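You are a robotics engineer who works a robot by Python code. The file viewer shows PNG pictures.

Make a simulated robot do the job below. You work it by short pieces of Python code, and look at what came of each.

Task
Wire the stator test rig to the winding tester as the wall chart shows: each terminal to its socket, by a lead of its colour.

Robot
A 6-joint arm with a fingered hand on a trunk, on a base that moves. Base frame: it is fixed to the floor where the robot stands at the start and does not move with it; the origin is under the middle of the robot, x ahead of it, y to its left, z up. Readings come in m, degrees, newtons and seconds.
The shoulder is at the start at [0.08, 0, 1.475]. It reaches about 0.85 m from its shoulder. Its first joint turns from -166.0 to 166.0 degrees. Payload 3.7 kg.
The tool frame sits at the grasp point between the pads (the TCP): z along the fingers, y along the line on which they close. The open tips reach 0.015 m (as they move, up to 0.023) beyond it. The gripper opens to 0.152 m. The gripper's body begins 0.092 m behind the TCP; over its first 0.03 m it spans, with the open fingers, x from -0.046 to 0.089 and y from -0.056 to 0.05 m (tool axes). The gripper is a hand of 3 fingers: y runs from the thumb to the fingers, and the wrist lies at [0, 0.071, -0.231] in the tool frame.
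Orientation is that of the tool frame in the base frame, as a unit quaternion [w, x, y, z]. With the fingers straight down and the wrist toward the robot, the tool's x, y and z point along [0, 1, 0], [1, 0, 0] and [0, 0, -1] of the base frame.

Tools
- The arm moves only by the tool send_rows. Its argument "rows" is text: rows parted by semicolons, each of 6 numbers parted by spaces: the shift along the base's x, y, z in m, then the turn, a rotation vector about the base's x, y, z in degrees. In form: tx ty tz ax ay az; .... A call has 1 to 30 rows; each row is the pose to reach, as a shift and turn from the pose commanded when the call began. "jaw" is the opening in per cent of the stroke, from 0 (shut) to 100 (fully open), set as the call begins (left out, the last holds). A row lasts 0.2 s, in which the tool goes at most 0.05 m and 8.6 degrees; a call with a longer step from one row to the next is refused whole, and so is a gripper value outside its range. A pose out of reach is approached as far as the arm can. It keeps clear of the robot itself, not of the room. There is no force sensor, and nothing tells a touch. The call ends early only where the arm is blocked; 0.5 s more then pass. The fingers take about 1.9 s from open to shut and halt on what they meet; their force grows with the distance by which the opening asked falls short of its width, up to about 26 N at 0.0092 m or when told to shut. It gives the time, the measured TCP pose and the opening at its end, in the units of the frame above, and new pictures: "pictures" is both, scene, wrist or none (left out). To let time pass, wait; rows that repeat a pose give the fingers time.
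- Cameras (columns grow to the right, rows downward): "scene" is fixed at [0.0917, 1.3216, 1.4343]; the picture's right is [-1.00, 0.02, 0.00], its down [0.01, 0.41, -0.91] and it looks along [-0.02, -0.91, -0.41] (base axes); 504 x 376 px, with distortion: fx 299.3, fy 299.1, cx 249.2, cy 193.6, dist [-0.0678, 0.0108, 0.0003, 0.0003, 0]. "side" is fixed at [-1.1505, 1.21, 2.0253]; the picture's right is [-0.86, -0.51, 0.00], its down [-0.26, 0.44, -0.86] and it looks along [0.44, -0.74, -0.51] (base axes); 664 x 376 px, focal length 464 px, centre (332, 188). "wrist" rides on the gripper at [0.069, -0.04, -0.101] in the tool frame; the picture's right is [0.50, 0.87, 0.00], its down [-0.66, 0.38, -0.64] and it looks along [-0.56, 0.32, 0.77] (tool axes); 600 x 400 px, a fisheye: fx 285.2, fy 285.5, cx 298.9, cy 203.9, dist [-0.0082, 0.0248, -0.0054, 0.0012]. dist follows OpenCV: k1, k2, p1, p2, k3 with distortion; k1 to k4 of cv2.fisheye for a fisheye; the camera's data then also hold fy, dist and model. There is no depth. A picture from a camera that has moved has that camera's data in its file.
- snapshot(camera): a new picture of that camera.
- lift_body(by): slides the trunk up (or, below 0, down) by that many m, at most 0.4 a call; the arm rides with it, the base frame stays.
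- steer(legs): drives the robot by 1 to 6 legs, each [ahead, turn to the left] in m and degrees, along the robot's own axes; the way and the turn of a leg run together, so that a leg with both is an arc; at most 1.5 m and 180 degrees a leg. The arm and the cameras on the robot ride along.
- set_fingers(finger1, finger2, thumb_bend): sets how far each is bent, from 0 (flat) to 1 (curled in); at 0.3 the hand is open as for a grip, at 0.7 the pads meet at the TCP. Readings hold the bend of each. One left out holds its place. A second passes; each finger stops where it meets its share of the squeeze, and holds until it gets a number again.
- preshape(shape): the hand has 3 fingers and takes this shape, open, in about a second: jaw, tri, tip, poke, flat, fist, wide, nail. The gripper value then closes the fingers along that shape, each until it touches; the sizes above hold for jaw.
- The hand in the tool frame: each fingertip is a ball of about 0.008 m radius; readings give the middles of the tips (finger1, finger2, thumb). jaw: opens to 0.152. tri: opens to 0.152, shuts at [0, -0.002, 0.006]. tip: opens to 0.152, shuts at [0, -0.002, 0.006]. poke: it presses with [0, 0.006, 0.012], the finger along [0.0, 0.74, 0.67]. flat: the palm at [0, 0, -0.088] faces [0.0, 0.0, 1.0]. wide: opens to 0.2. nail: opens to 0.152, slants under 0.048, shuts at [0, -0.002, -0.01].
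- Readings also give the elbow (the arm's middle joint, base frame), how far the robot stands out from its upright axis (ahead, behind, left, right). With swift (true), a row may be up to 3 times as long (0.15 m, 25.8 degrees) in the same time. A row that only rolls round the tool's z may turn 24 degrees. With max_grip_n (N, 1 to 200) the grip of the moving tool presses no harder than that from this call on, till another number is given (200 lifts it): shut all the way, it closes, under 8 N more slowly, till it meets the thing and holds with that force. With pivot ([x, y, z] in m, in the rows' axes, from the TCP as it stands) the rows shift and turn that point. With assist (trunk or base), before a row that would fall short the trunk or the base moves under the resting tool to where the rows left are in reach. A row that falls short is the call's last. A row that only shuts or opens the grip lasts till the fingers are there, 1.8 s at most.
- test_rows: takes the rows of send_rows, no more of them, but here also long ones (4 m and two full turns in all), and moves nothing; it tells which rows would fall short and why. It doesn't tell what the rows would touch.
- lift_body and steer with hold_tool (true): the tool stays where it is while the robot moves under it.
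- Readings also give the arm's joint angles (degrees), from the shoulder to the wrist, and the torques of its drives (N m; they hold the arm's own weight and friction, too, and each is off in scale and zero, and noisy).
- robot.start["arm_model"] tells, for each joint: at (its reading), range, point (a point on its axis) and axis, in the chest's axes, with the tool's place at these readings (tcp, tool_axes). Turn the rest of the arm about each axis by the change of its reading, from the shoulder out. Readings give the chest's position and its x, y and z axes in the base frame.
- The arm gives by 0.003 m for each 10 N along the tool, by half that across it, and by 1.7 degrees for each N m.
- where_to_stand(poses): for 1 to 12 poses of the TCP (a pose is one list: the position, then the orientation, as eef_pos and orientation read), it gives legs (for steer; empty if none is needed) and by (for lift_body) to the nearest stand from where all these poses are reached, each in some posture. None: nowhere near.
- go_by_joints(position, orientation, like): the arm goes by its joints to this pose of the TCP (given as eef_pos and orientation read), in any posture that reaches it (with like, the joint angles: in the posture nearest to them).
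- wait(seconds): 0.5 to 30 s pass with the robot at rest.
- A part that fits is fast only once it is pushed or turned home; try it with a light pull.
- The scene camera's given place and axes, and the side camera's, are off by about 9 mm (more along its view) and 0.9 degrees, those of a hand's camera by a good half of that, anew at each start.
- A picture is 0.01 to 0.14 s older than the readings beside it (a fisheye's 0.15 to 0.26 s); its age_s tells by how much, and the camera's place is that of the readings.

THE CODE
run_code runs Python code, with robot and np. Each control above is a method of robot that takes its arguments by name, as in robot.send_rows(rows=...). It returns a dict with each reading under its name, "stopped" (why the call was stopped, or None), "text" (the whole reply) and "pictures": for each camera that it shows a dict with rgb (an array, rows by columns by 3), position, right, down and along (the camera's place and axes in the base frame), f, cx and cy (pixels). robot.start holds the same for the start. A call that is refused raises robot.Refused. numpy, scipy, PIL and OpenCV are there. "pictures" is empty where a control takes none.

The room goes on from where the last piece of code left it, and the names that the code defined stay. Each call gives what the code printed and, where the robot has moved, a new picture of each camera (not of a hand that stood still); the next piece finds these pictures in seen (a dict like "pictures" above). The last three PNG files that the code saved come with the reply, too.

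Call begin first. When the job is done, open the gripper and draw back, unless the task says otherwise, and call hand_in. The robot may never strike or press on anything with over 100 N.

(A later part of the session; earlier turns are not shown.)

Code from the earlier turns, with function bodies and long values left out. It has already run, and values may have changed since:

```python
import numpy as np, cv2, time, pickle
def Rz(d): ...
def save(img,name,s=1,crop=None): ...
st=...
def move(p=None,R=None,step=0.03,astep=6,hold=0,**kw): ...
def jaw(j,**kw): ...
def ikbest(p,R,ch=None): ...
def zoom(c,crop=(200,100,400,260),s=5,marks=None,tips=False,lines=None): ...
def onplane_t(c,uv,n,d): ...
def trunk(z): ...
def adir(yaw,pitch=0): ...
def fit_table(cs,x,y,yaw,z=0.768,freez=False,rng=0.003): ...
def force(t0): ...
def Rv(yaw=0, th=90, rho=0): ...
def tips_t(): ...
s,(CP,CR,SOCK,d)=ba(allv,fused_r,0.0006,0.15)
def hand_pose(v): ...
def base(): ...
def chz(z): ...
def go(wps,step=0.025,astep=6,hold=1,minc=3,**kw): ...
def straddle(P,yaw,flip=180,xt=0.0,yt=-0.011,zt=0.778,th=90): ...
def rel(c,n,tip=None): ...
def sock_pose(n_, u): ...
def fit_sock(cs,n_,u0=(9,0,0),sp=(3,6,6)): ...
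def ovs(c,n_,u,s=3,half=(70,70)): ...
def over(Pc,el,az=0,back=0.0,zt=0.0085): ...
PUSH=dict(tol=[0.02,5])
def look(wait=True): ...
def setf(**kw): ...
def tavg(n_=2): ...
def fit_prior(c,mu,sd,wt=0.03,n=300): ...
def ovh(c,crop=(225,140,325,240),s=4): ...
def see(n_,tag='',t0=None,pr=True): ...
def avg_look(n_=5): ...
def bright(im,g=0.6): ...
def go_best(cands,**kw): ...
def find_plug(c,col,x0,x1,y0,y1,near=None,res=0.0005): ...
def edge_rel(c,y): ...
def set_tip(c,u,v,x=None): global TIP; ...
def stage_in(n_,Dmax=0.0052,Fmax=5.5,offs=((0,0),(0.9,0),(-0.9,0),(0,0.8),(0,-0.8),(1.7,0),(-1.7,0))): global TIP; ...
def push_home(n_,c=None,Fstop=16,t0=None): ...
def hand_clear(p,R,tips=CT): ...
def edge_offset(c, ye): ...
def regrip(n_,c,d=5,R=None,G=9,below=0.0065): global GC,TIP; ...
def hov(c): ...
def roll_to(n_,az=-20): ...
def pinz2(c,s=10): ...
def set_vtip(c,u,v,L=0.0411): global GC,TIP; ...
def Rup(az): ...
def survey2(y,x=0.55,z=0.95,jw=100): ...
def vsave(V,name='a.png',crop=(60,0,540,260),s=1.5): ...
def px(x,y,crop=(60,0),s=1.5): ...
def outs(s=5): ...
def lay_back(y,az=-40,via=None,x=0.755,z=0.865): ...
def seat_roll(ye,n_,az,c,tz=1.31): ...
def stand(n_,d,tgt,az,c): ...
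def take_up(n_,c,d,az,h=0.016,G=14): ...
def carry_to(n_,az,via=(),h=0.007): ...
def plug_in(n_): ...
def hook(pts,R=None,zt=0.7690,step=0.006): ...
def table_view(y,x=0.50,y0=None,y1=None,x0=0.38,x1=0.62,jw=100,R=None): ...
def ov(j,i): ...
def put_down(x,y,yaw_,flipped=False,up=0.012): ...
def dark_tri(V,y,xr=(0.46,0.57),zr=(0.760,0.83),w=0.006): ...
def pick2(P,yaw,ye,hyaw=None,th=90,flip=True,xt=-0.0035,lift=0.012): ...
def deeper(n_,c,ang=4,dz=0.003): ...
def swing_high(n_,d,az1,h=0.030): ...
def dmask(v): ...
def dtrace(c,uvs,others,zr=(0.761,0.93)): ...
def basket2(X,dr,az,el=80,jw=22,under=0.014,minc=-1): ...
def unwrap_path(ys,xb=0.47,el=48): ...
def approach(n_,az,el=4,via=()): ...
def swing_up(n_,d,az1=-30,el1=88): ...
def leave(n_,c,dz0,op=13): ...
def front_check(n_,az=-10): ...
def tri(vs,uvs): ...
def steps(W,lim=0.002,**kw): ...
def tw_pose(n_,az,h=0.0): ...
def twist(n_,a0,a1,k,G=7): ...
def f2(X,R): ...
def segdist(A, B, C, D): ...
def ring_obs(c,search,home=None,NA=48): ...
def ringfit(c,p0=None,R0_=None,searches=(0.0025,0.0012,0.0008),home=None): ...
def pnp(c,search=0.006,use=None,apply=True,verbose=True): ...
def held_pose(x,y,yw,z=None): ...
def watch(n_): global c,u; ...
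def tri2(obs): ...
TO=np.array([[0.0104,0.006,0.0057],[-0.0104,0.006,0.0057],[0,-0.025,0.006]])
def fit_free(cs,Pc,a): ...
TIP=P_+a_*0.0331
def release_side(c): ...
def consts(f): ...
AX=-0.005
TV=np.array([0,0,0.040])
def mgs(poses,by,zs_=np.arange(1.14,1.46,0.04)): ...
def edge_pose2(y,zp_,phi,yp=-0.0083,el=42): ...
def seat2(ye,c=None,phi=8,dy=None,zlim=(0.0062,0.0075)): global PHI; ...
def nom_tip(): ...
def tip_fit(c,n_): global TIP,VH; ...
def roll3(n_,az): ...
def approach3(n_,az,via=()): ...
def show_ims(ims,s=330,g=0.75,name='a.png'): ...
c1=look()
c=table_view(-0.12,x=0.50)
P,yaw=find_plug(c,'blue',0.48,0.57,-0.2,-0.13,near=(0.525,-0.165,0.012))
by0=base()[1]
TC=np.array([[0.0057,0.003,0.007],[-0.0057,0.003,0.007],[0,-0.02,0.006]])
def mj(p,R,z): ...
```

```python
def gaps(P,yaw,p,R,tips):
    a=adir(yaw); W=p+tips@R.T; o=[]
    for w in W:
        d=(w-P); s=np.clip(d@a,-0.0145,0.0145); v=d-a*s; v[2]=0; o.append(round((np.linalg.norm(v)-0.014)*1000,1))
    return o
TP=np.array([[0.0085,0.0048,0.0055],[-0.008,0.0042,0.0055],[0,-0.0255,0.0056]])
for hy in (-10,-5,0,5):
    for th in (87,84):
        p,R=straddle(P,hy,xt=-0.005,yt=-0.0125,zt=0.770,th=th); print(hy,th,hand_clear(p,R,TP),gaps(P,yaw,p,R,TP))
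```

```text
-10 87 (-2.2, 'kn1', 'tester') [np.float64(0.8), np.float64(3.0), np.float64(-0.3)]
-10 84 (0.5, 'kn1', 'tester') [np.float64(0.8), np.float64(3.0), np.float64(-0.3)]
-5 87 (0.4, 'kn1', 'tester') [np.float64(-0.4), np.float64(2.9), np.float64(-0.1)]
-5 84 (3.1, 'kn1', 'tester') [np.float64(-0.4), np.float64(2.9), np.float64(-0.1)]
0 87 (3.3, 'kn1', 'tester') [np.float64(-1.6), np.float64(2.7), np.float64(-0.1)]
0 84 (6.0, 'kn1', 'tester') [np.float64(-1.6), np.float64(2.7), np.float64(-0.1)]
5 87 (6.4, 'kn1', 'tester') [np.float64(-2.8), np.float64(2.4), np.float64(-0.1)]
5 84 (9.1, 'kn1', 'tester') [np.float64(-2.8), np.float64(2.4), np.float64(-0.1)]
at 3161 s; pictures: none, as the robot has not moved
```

```python
src='''
HOV=dict(tb=0.605,yt=-0.0105)
def pick_hover(P,yaw,hyaw=None,xt=-0.004,yt=None,th=90,via=None):
    yt=HOV['yt'] if yt is None else yt
    hy=yaw if hyaw is None else hyaw; dz=P[2]-0.7662
    setf(finger1=0.70,finger2=0.70,thumb_bend=HOV['tb'])
    p,R=straddle(P,hy,xt=xt,yt=yt,zt=0.783+dz,th=th)
    go((via or [])+[(p+[0,0,0.025 if dz<0.01 else 0.015],R)],step=0.03,astep=7,minc=0); go([(p,R)],step=0.01,minc=-4)
    c=look(); pnp(c,verbose=False); P,yaw,s_=fit_table([c],P[0],P[1],yaw,z=P[2],rng=0.003); print('plug',P,'yaw %.1f score %.2f'%(yaw,s_))
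    if hyaw is None: hy=yaw
    p,R=straddle(P,hy,xt=xt,yt=yt,zt=0.783+dz,th=th); dev=c['fp']-c['cp']
    if 'obs' not in c or len(c['obs'])<4: dev[2]=0
    move(p-dev,R,hold=1); st.dz=dev[2]; print('clearance at surface',hand_clear(p-[0,0,0.013],R,np.array(st.r['fingertips'])))
    HOV.update(tb=0.605,yt=-0.0105)
    return c,P,yaw
'''
open('h66.py','w').write(src); exec(src)
HOV.update(tb=0.59,yt=-0.014)
c,held=pick2(P,yaw,-0.135,hyaw=-3,th=86,xt=-0.005); print(held,AX)
```

```text
trunk 1.36 margin 25 (now 1.32: 19)
plug [ 0.5269 -0.1661  0.7662] yaw -19.2 score 2.88
clearance at surface (1.8, 'kn1', 'tester')
down at 0.7672205195616562 [0.7699 0.7712 0.7714] [-2.2  0.4  5. ]
plug [ 0.5317 -0.1645  0.7662] yaw -11.2 score 2.94 tool [ -9.9 -12.5  11.5]
[[6.9, 3.9, 6.9], [-4.4, 3.2, 8.8], [0.8, -21.3, 6.3]]
[[6.9, 3.9, 6.9], [-4.4, 3.2, 8.8], [0.8, -21.3, 6.3]]
HELD
[[6.9, 3.9, 6.9], [-4.4, 3.2, 8.8], [0.8, -21.3, 6.3]]
gap 24.9
[[6.9, 3.9, 6.9], [-4.4, 3.2, 8.8], [0.8, -21.3, 6.3]] [-9.  26.1]
True -0.009898707562397826
at 3194 s; pictures: scene, wrist, side, a.png
```

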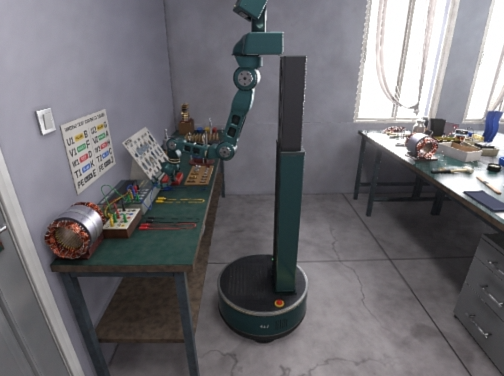

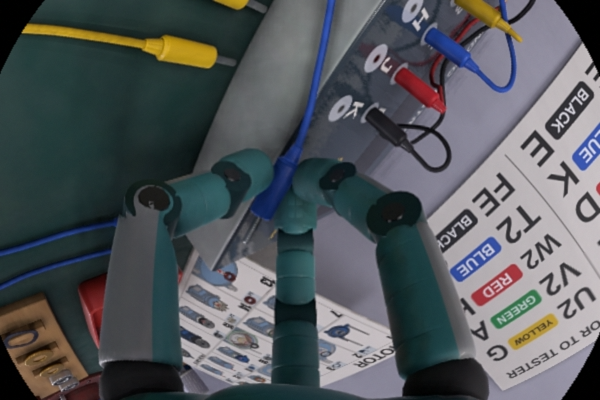

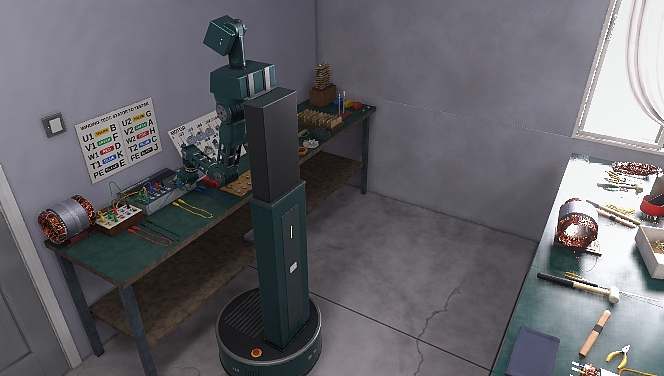

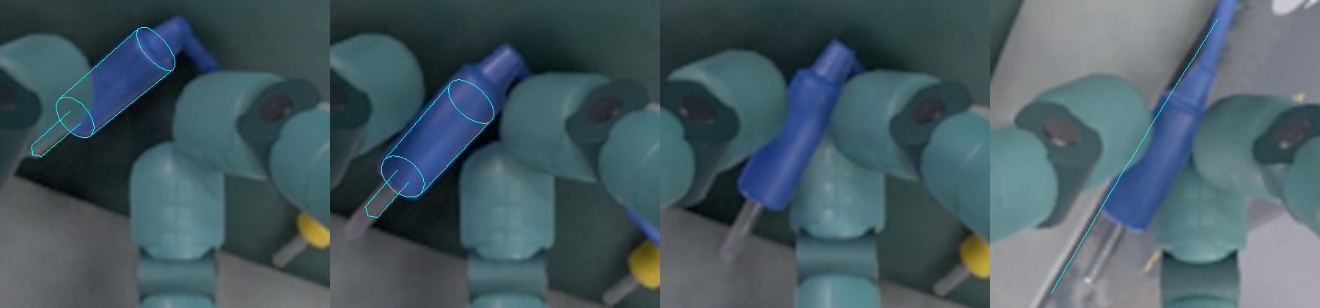

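```python
c=avg_look(3); res=[]
for mu in ([-5,-8.8,4,-105,0],[-7,-8.8,3,-112,0],[-4,-8.8,6,-100,0]):
    v,s_=fit_prior(c,mu,[2.5,0.6,2.5,8,3]); res.append((s_,v)); P_,a_=hand_pose(v); print(v.round(1),round(s_,2),'z at grip %.1f'%((P_[2]-P_[0]*a_[2]/a_[0])*1000))
VH=max(res,key=lambda x:x[0])[1]
save(np.hstack([bright(ovh(c,(215,135,335,275),5),0.7),bright(zoom(c,(215,135,335,275),5),0.7)]),'b.png')
```

```text
[  -2.5   -8.8    6.5 -105.8   -0.7] 2.2 z at grip 7.2
[  -2.7   -8.8    6.8 -112.7   -2.3] 2.06 z at grip 8.0
[  -2.9   -8.7    7.  -106.    -0.7] 2.24 z at grip 7.8
at 3195 s; pictures: scene, wrist, side, b.png
```

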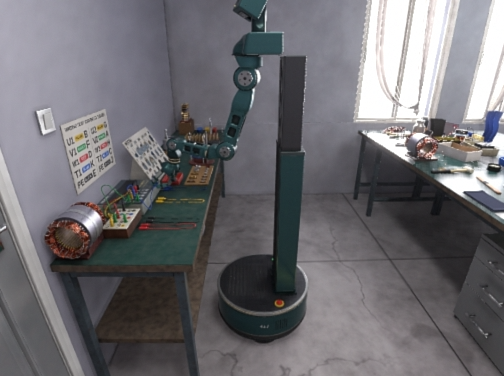

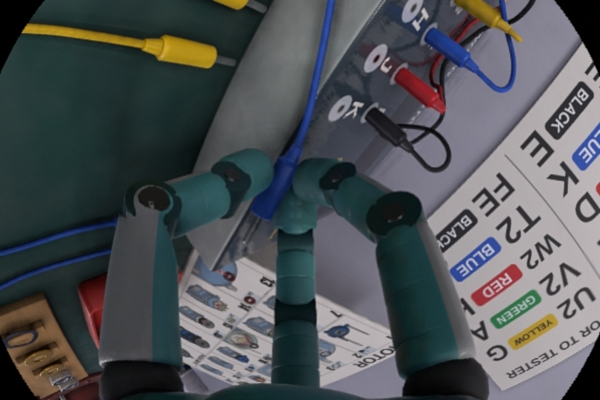

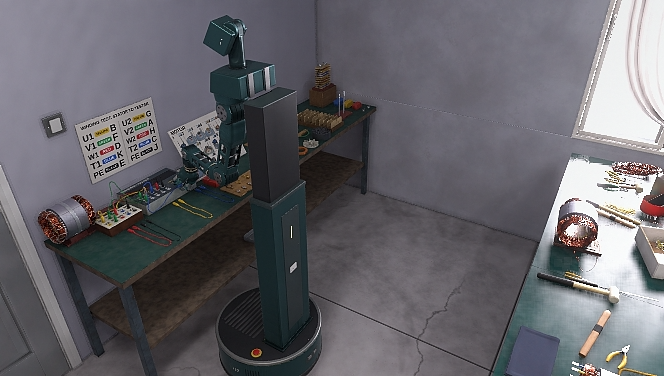

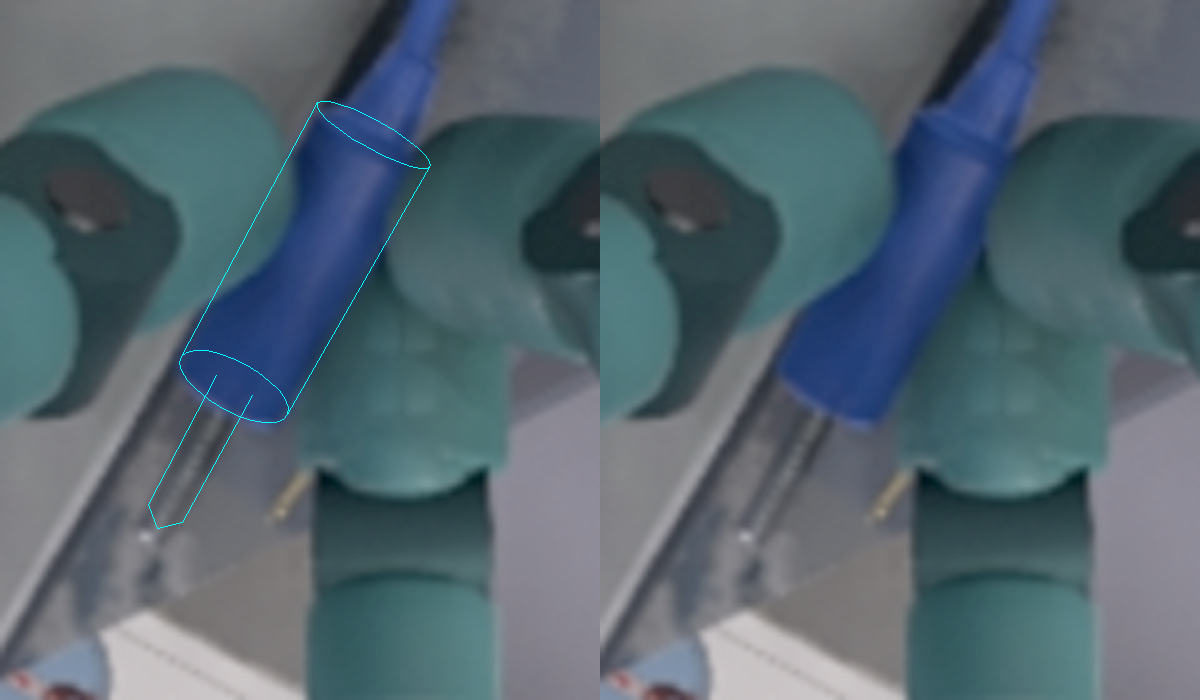

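```python
AX=-0.003; PHI=8; ye=-0.135
o=edge_offset(c,ye); e=(edge_rel(c,ye)[0]+8.8)/1000; dy=float(np.clip(0.7*o+e-0.0005,-0.003,0.003)); print(o,e,dy)
def ep(z,phi=8):
    p,R=edge_pose2(ye,z,phi); return p+R[:,1]*dy,R
go([ep(0.018)],step=0.004,astep=3,minc=0); t0=tavg(2)[0]; ims=[]
for z in (0.013,0.011,0.0095,0.008,0.0068):
    p,R=ep(z); move(p,R,step=0.002,hold=2,**PUSH); F=R.T@force(t0); print('z %.1f'%(z*1000),F.round(1),tips_t())
    c=look(); ims.append(zoom(c,(215,135,335,275),3))
    if F[2]<-4.5: break
show_ims(ims,350,0.7)
```

```text
-0.001799999999999999 -0.00019999999999999928 -0.001959999999999998
z 13.0 [ 0.   0.2 -0.2] [[6.9, 3.9, 6.9], [-4.4, 3.2, 8.8], [0.8, -21.3, 6.3]]
z 11.0 [ 0.2 -0.  -0.3] [[6.9, 3.9, 6.9], [-4.4, 3.2, 8.8], [0.8, -21.3, 6.3]]
z 9.5 [-0.6  0.3 -2.7] [[6.9, 3.9, 6.9], [-4.4, 3.2, 8.8], [0.8, -21.3, 6.3]]
z 8.0 [ 0.1  0.4 -1.8] [[6.9, 3.9, 6.9], [-4.4, 3.2, 8.8], [0.2, -19.9, 5.7]]
z 6.8 [ 0.1  0.1 -0.4] [[6.9, 3.9, 6.9], [-4.4, 3.2, 8.8], [0.2, -19.9, 5.7]]
at 3203 s; pictures: scene, wrist, side, a.png
```

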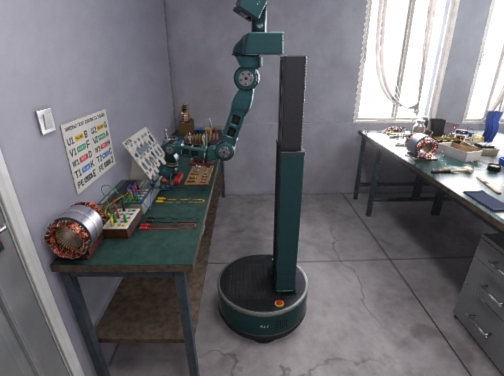

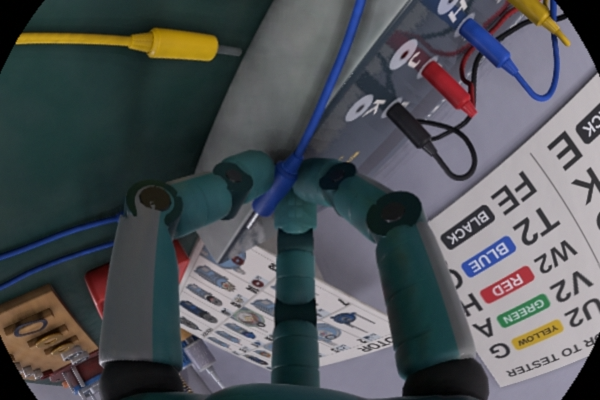

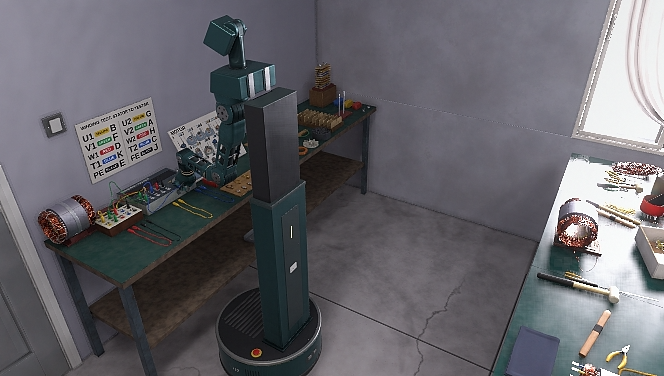

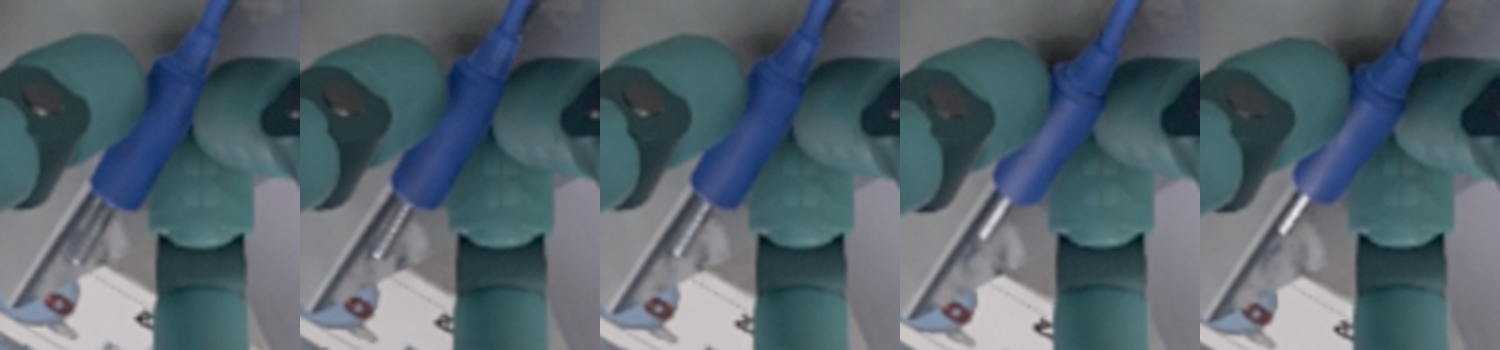

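```python
c=avg_look(3); res=[]
for mu in ([-3,-8.2,7,-88,0],[-3,-8.2,9,-90,0],[-3,-8.2,5,-82,0]):
    v,s_=fit_prior(c,mu,[1.2,0.6,2.0,6,3]); res.append((s_,v)); P_,a_=hand_pose(v); print(v.round(1),round(s_,2),'z at grip %.1f'%((P_[2]-P_[0]*a_[2]/a_[0])*1000))
VH=max(res,key=lambda x:x[0])[1]
print(onplane_t(c,[248.2,227.8],[1,0,0],-0.036)[0]*1000, edge_rel(c,ye))
save(np.hstack([bright(ovh(c,(215,135,335,275),5),0.7),bright(zoom(c,(215,135,335,275),5),0.7)]),'b.png')
```

```text
[ -4.   -8.6   7.3 -84.2  -1.8] 2.94 z at grip 6.9
[ -4.4  -8.5   8.  -84.7  -1.9] 2.94 z at grip 7.6
[ -3.6  -8.9   6.5 -83.5  -1.6] 2.9 z at grip 6.1
[-36.      -8.6734   8.3511] [-7.1 12.9]
at 3204 s; pictures: scene, wrist, side, b.png
```

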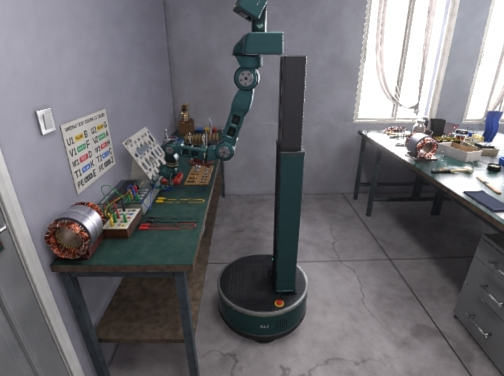

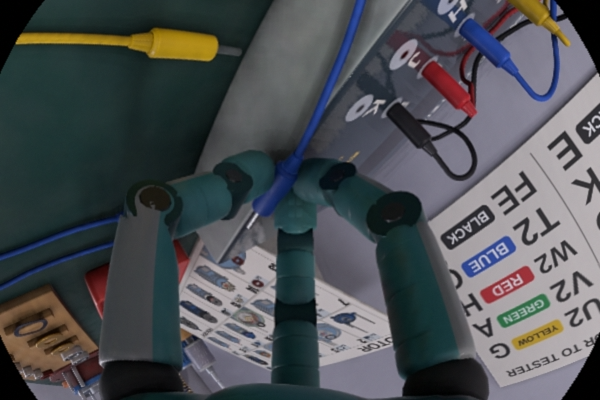

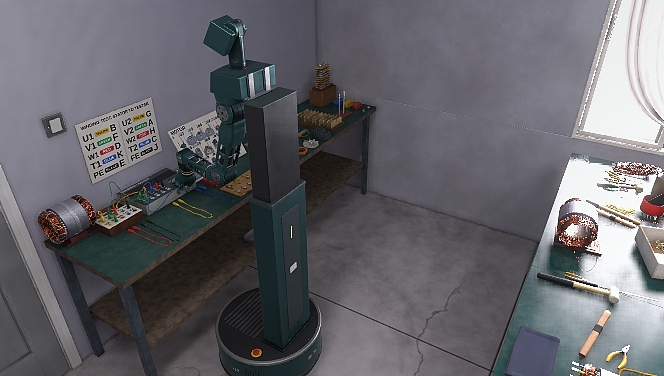

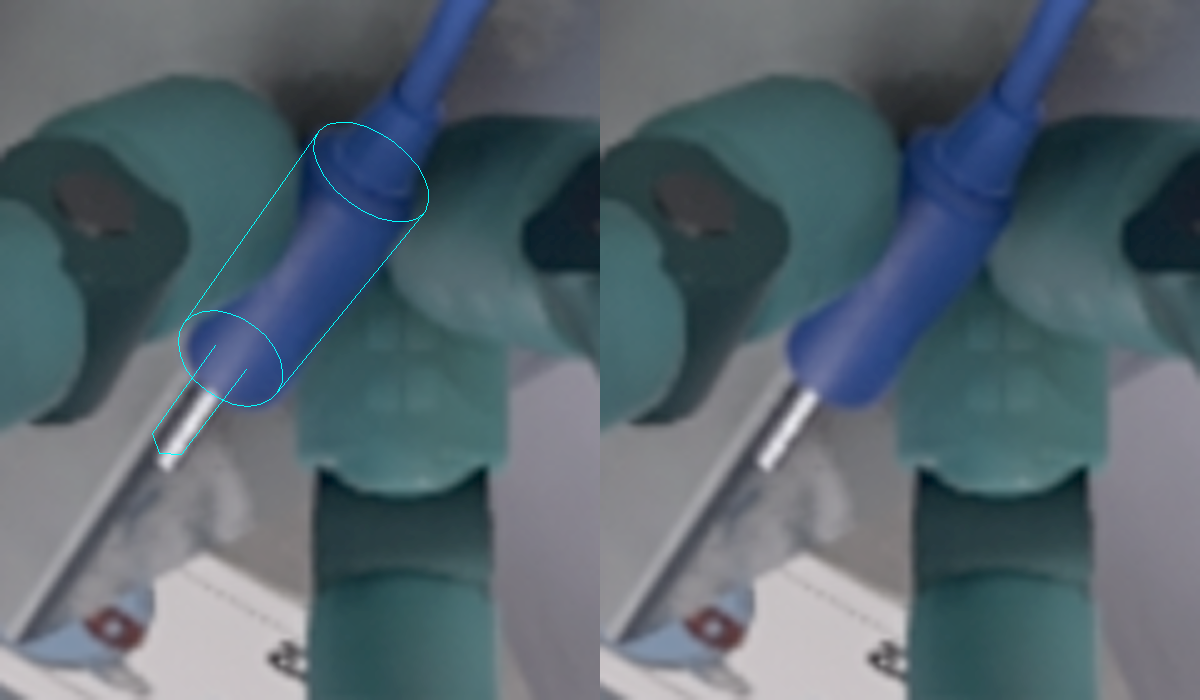

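```python
AX=-0.0038; PHI=5
jaw(0,max_grip_n=12); jaw(0); move(st.p-st.R[:,2]*0.012,step=0.004,hold=1); c=look(); print(tips_t()); ims=[zoom(c,(215,135,335,275),3)]
t=c['tips']; gap=(t[0,1]+t[1,1])/2-t[2,1]; print(gap)
assert gap>0.0213
move(st.p+[-0.01,0,0.005],step=0.005); trunk(1.28)
y=st.p[1]
go([([0.545,y,st.p[2]+0.025],Rv(0,35)@Rz(-85)),([0.53,-0.07,0.885],Rv(0,20)@Rz(-45)),([0.52,0.0,0.89],Rv(3,14)),([0.52,0.08,0.89],Rv(3,14))],step=0.018,astep=5)
c=look(); ims.append(c['rgb']); show_ims(ims,400,0.8)
c=approach3('T2',0)
```

```text
[[6.1, 3.8, 7.6], [-5.0, 3.5, 7.9], [-0.6, -18.0, 4.4]]
0.02165
pnp holes 3 ring (272, 300) true-cmd [ 1.6 -0.7 -1.4] [-0.02 -0.21  0.31]
[[6.1, 3.8, 7.6], [-5.0, 3.5, 7.9], [-0.6, -18.0, 4.4]]
VH [ -4.4  -7.8   6.8 -87.7  -0.3] score 2.48 TIP [-37.1  -8.    7.7] px [248.4 230.2] [-12.1   2.3   5.6]
grid origin 232 208 scale 10
at 3218 s; pictures: scene, wrist, side, a.png, b.png
```

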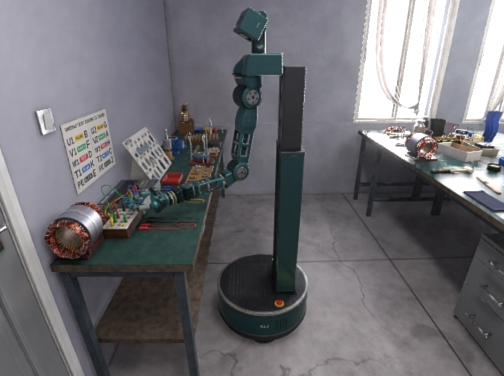

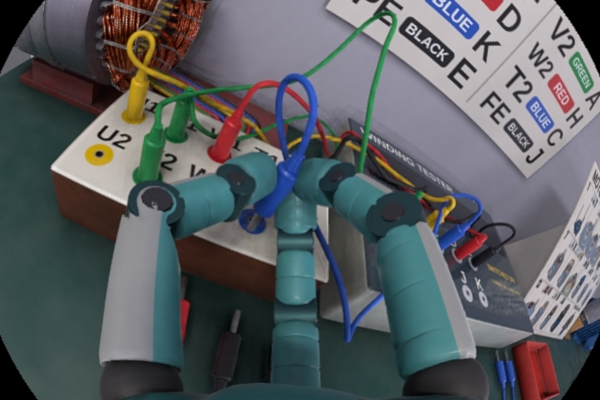

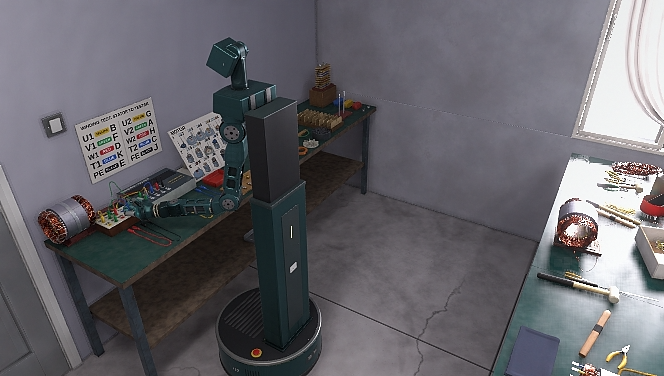

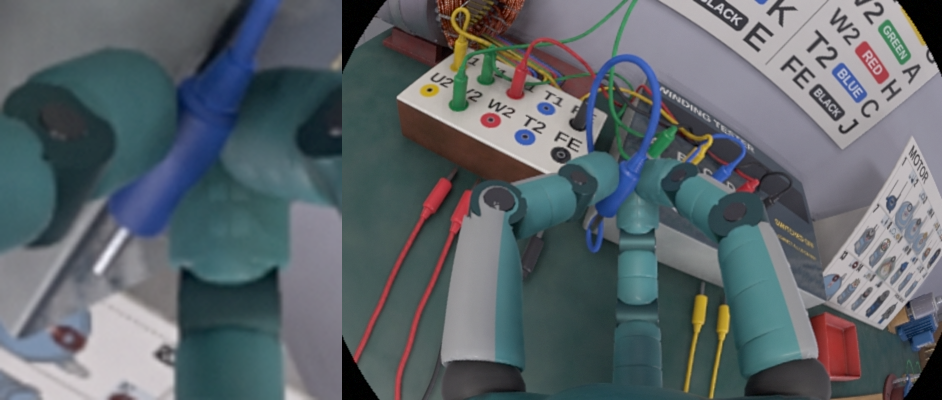

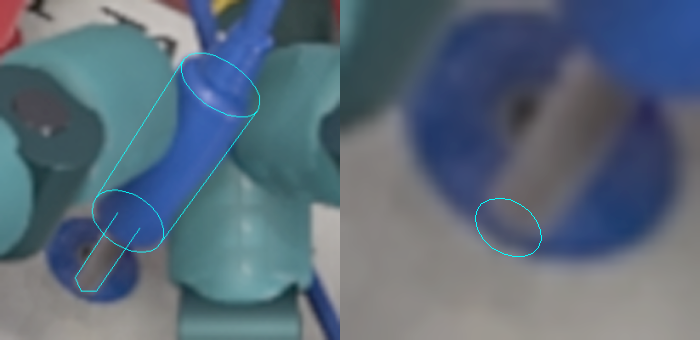

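```python
set_tip(c,249.0,229.7,-0.0371)
for az,el in ((0,7),(-6,7),(-8,6)):
    R=Rv(az,el); p=SOCK['T2']-[0,0,0.006]-R@TIP; print(az,el,hand_clear(p,R,np.array(c['tips'])),mj(p,R,1.28),mj(p,R,1.22))
```

```text
TIP [-37.1  -7.7   8.3]
0 7 (3.3, 'mid1', 'box') (62, -14, 102) (56, -18, 54)
-6 7 (4.3, 'mid1', 'box') (31, -5, 133) (57, -11, 20)
-8 6 (4.4, 'mid1', 'box') (-15, -5, 179) (58, -8, 1)
at 3218 s; pictures: none, as the robot has not moved
```

```python
R=Rv(0,6); X=st.p+st.R@TIP; move(X-R@TIP,R,hold=1)
c,ims,d=stage_in('T2',Dmax=0.0068,Fmax=4.2)
show_ims(ims,300,0.7)
```

```text
servo 1 [0.1 0.1 1.1]
dn [-0.1  0.2 -1. ] dev [ 1.3 -0.6 -1.5] F [-1.9 -1.2  0.8] 
dn [-0.1  0.1 -3. ] dev [ 1.2 -0.6 -1.7] F [-2.  -1.2  1.2] 
dn [-0.   0.2 -4. ] dev [ 1.3 -0.5 -1. ] F [-0.7 -1.   0.6] 
dn [ 0.1  0.1 -5.5] dev [ 1.4 -0.6 -0.6] F [-1.5 -1.7  3.1] 
dn [ 0.   0.2 -6.5] dev [ 1.2 -0.6  0.2] F [-2.5 -1.8  4.1] 
dn [ 0.1  0.2 -7.7] dev [ 1.1 -0.5  0.7] F [-1.  -1.1  5. ] 
STAGED (0, 0) depth 7.7 [[6.1, 3.8, 7.6], [-4.7, 3.1, 8.2], [-0.6, -18.0, 4.4]]
at 3229 s; pictures: scene, wrist, side, a.png
```

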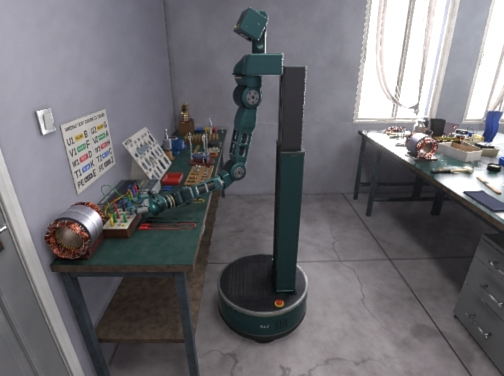

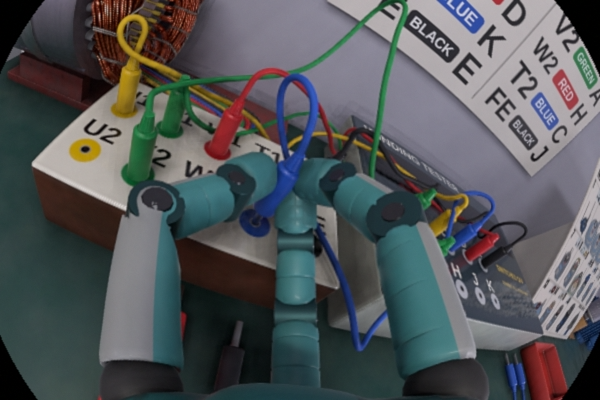

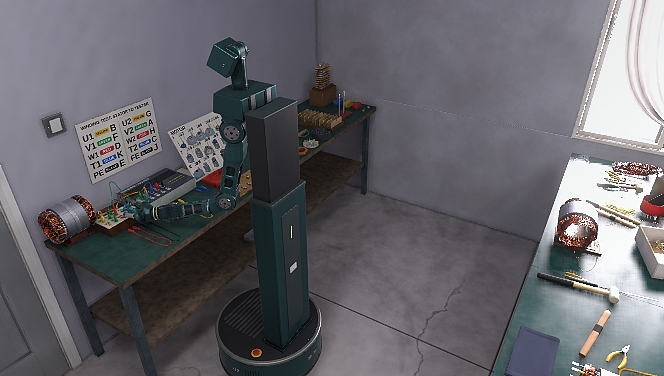

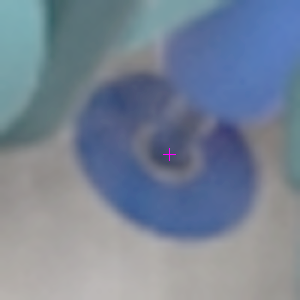

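```python
src='''
def swing_up(n_,d,az1=-30,el1=88):
    cs=[look()]; pnp(cs[0],verbose=False); Pc,a=sock_pose(n_,(d*1000,0,0))
    az0=np.degrees(np.arctan2(st.R[1,2],st.R[0,2])); el0=-np.degrees(np.arcsin(st.R[2,2])); e1=max(12,el0+4)
    go_best([[over(Pc,e1,b,0.008),over(Pc,27,a0,0.008),over(Pc,45,a0,0.010)] for a0 in (-20,-10,0,10) for b in ((a0+az0)/2,az0)],step=0.01,astep=4,minc=-2); cs.append(look()); pnp(cs[1],verbose=False)
    u,s_=fit_sock(cs,n_,u0=(d*1000,0,0),sp=(1.5,4,4)); print('standing',u.round(1),'score %.2f'%s_)
    if abs(u[0]-d*1000)>2.5 or np.hypot(u[1],u[2])>9: print('fit doubtful, using the nominal pose'); u=np.array([d*1000,0,0])
    Pc,a=sock_pose(n_,u)
    go_best([[over(Pc,68,a0,0.010),over(Pc,el1,az1,0.008)] for a0 in (az1,az1/2,0)],step=0.01,astep=5,minc=-2); c=look(); pnp(c)
    return c,u,[ovs(x,n_,u) for x in cs+[c]]
'''
open('h67.py','w').write(src); exec(src)
c,u=stand('T2',d,'T2',-30,c)
```

```text
trunk 1.28 margin 32 (now 1.28: 32)
standing [ 7.5  0.4 -0.3] score 2.70
pnp holes 3 ring (355, 378) true-cmd [ 1.6 -0.6 -0.8] [ 0.23 -0.28 -0.16]
at 3246 s; pictures: scene, wrist, side, a.png
```

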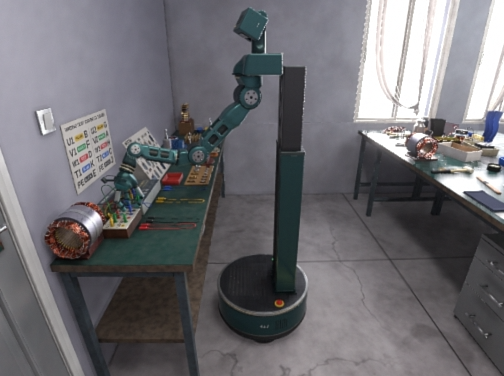

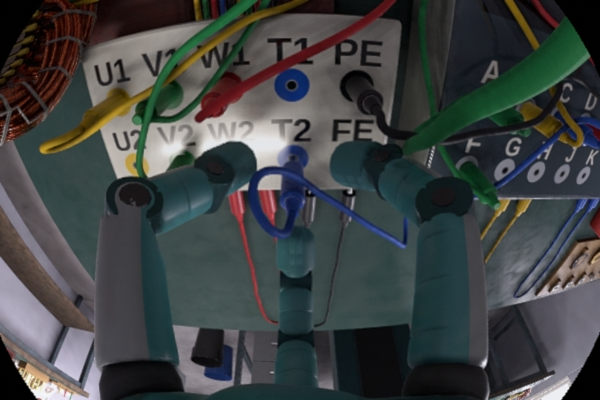

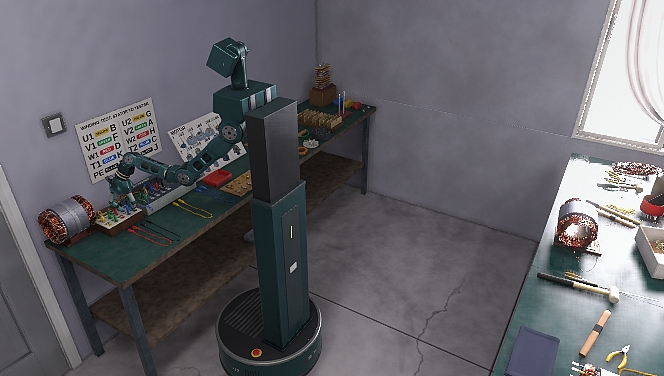

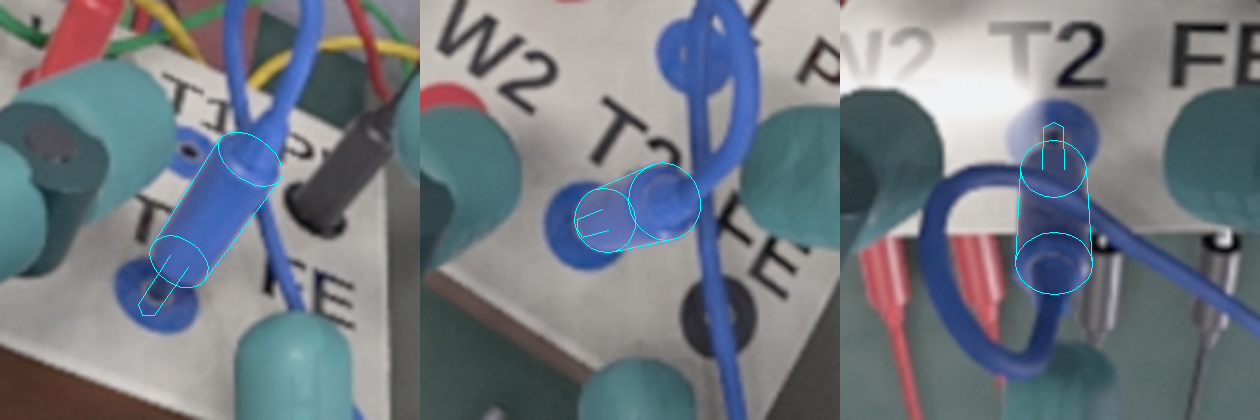

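```python
c=regrip('T2',c,7.5,R=Rv(-30,90),G=9)
save(bright(zoom(c,(220,110,400,260),4),0.6),'a.png')
```

```text
grip off [-2.   0.2] r 12.7 [[10.1, 6.0, 6.0], [-12.8, 6.9, 7.5], [-0.4, -11.7, 7.3]]
grip off [-0.3 -0. ] r 12.7 [[10.1, 6.0, 6.0], [-12.8, 6.9, 7.5], [-0.4, -11.7, 7.3]]
TIP [-1.5  1.  47.8] lean 1.0 [[9.3, 4.9, 6.1], [-11.8, 6.8, 7.4], [-0.4, -11.7, 7.3]]
at 3253 s; pictures: scene, wrist, side, a.png
```

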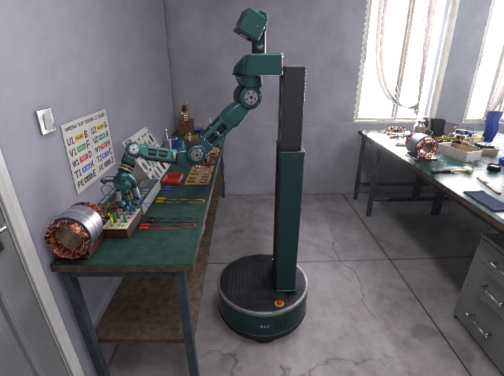

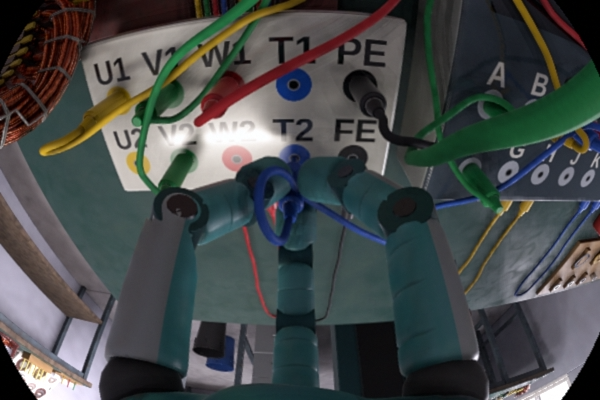

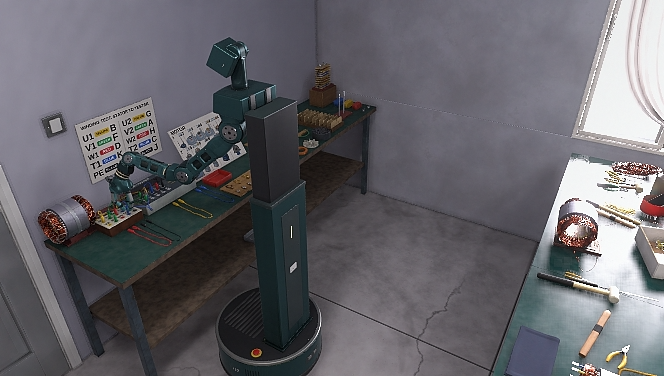

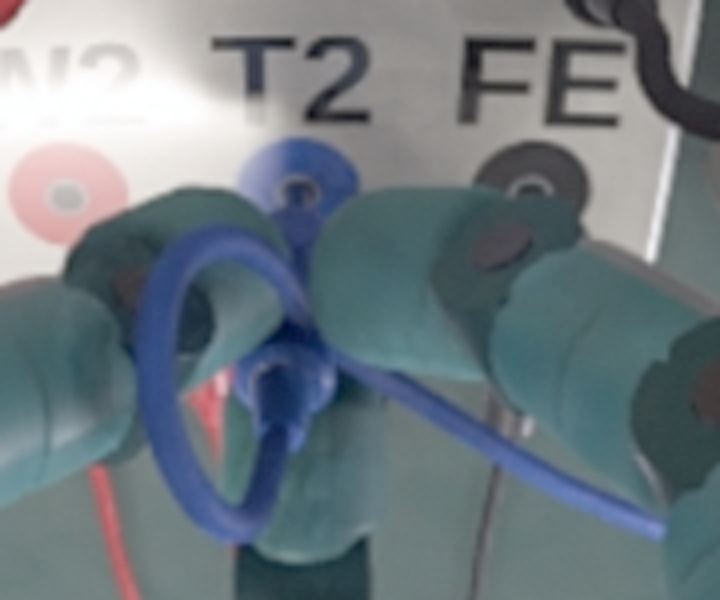

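```python
jaw(0,max_grip_n=14)
c,t0,D_,dz0=push_home('T2')
if D_>18.5: c=leave('T2',c,dz0,op=13)
```

```text
start [-0.1 -0.  -7.9] dev [ 1.2 -0.5 -0.5] F [-0.2  0.2  0.4] 
7.9:0N 8.9:5N 10.8:9N 12.1:9N 13.9:11N 14.5:15N 16.6:16N 17.5:16N lat [2.6 1.2] [[6.7, 4.5, 3.3], [-14.9, 7.1, 6.4], [0.2, -7.5, 5.4]]
at 3267 s; pictures: scene, wrist, side
```

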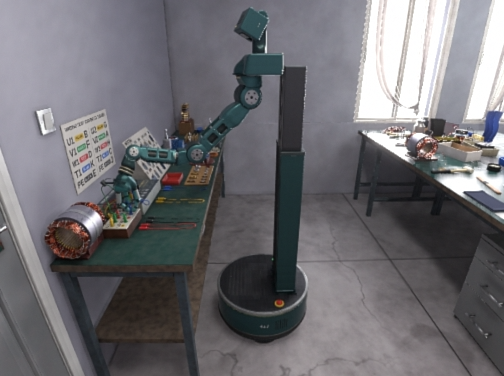

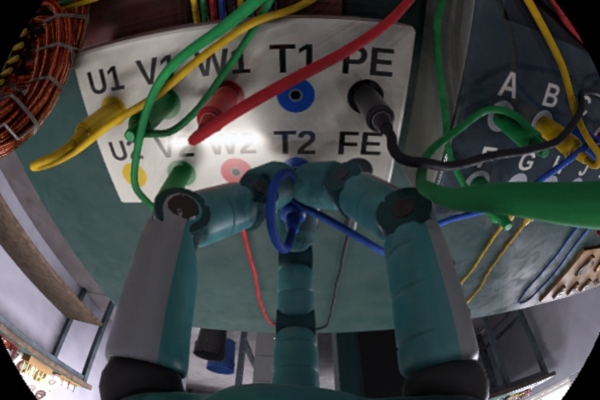

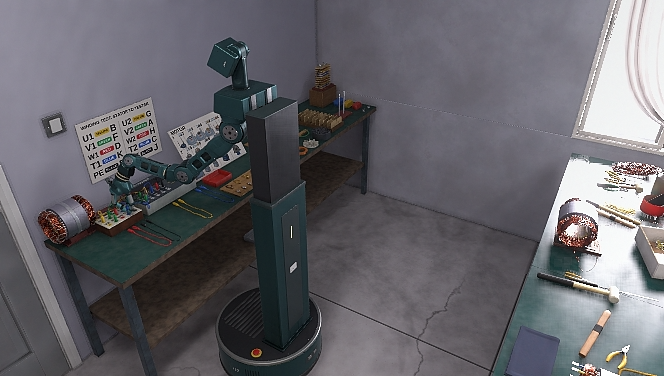

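```python
move(st.p+[0,0,max(0,(c['fp']-c['cp'])[2]-dz0-0.0005)],step=0.005,hold=1,**PUSH); jaw(18); move(st.p+[0,0,0.004],hold=1)
c=avg_look(3); pnp(c); print(tips_t())
for d0 in (11,14,17):
    u,s_=fit_sock([c],'T2',u0=(d0,0,0),sp=(1.5,2,2)); print(u.round(1),s_)
save(np.hstack([bright(zoom(c,(220,110,400,260),4),0.6),cv2.resize(bright(ovs(c,'T2',u),0.6),(600,600))]),'a.png')
```

```text
pnp holes 0 ring (279, 302) true-cmd [ 1.6 -0.3 -0.6] [ 0.09 -0.11 -0.14]
[[18.9, 11.3, 6.2], [-19.6, 11.3, 6.4], [0.3, -22.3, 6.8]]
[ 9.8  6.  -0. ] 2.658294824784421
[ 9.9  6.  -0. ] 2.658311455814496
[ 9.9  6.  -0. ] 2.658279993833012
at 3271 s; pictures: scene, wrist, side, a.png
```

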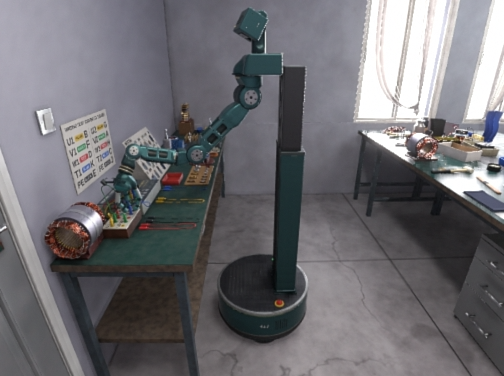

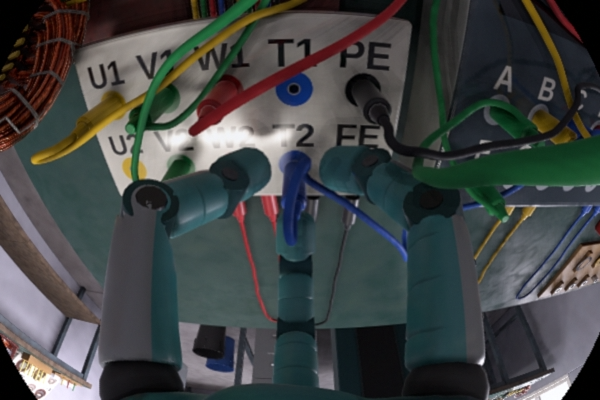

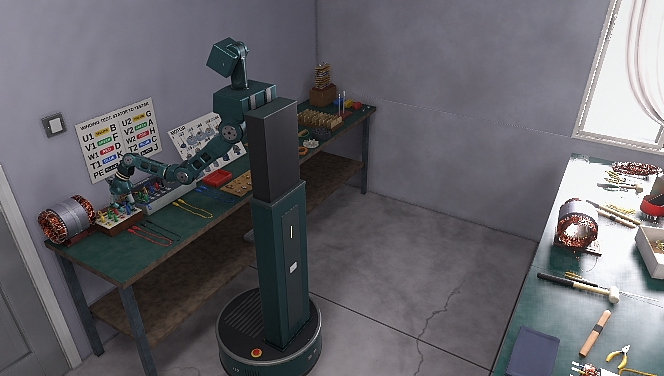

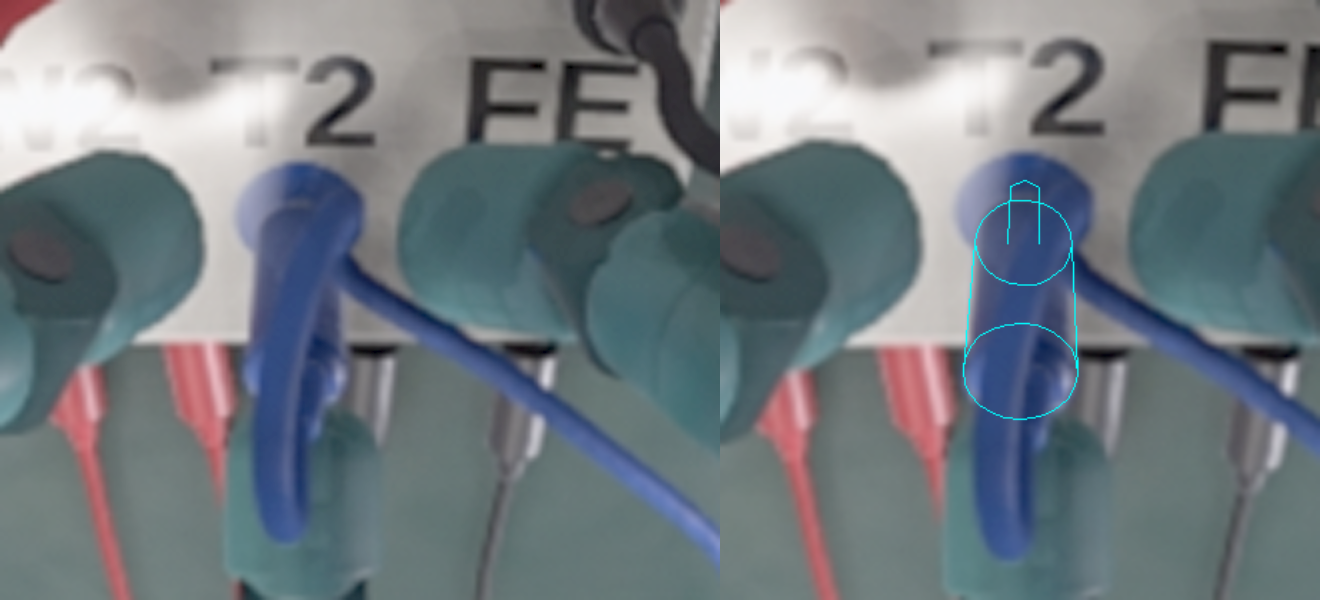

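```python
c=regrip('T2',c,11.5,R=Rv(-30,90),G=9,below=0.0075)
save(bright(zoom(c,(220,110,400,260),4),0.6),'a.png')
```

```text
grip off [-1.3  0. ] r 12.3 [[10.1, 4.9, 7.2], [-11.9, 7.6, 7.0], [0.5, -11.3, 6.1]]
grip off [-0.8  0.1] r 12.3 [[9.5, 6.0, 6.1], [-11.9, 7.6, 7.0], [0.5, -11.3, 6.1]]
TIP [-0.8  0.7 46.5] lean 2.0 [[9.1, 4.7, 6.6], [-11.9, 7.6, 7.0], [0.5, -11.3, 6.1]]
at 3278 s; pictures: scene, wrist, side, a.png
```

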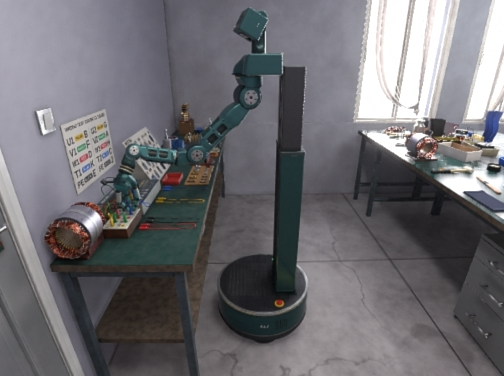

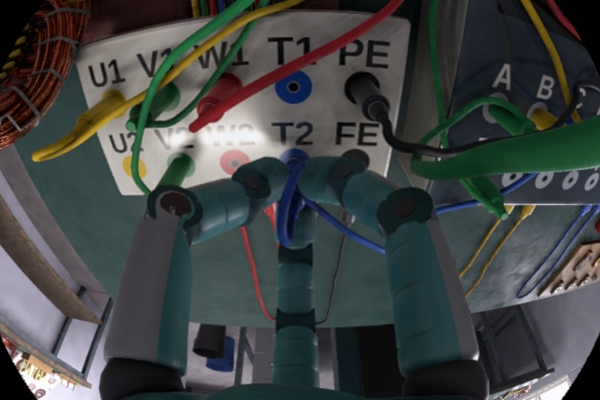

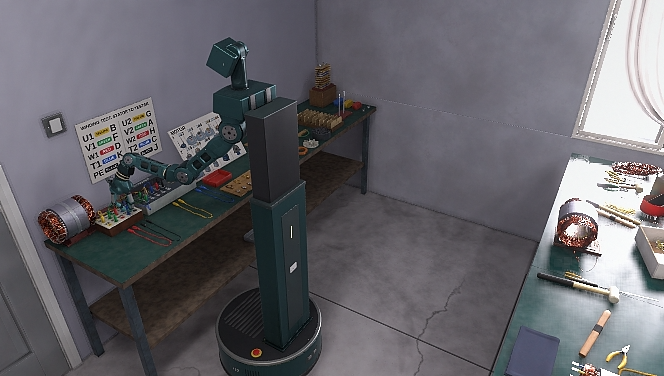

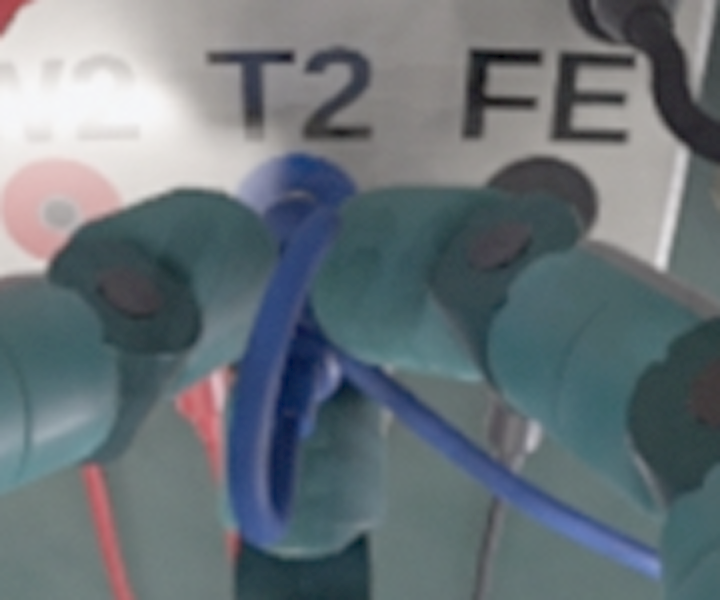

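```python
src='''
def push_home(n_,c=None,Fstop=16,t0=None,bias=(0,0)):
    if t0 is None: t0=tavg(2)[0]
    c,F=see(n_,'start',t0); dz0=(c['fp']-c['cp'])[2]; D_=[-rel(c,n_)[2]]; Fs=[0]; L=[]
    for k in range(18):
        stp=0.004 if (Fs[-1]<6 and D_[-1]<10) else 0.0025
        e=np.clip(-(rel(c,n_)[:2]-np.array(bias))/1000*0.7,-0.001,0.001)
        move(st.p+[e[0],e[1],-stp],step=0.002,hold=1,**PUSH); c,F=see(n_,pr=False,t0=t0)
        D_.append(-rel(c,n_)[2]); Fs.append(F[2]); L.append('(%.1f,%.1f|%.0f,%.0f)'%(*rel(c,n_)[:2],F[0],F[1]))
        if F[2]>Fstop+(5 if D_[-1]<17.5 else 0) or (D_[-1]<9 and F[2]>11): break
    print(' '.join('%.1f:%.0fN'%x for x in zip(D_,Fs)),'\\n',' '.join(L),tips_t())
    return c,t0,D_[-1],dz0
'''
open('h68.py','w').write(src); exec(src)
move(st.p+[-0.0007,0,0],hold=1,**PUSH)
jaw(0,max_grip_n=14)
c,t0,D_,dz0=push_home('T2',bias=(-0.7,0))
save(bright(zoom(c,(220,110,400,260),4),0.6),'a.png')
```

```text
start [  0.6  -0.3 -11.8] dev [ 2.5 -0.6 -0.4] F [-0.4 -0.4  0.7] 
11.8:0N 12.1:4N 12.8:6N 13.4:9N 13.6:11N 14.0:15N 14.5:19N 15.0:21N 
 (0.6,-0.1|1,-1) (0.5,0.1|2,-2) (0.6,0.1|2,-2) (0.6,0.1|3,-1) (0.6,0.2|3,-1) (0.6,0.2|4,-2) (0.5,0.3|4,-3) [[9.0, 4.9, 4.7], [-10.5, 5.3, 6.7], [0.3, -11.0, 5.3]]
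at 3291 s; pictures: scene, wrist, side, a.png
```

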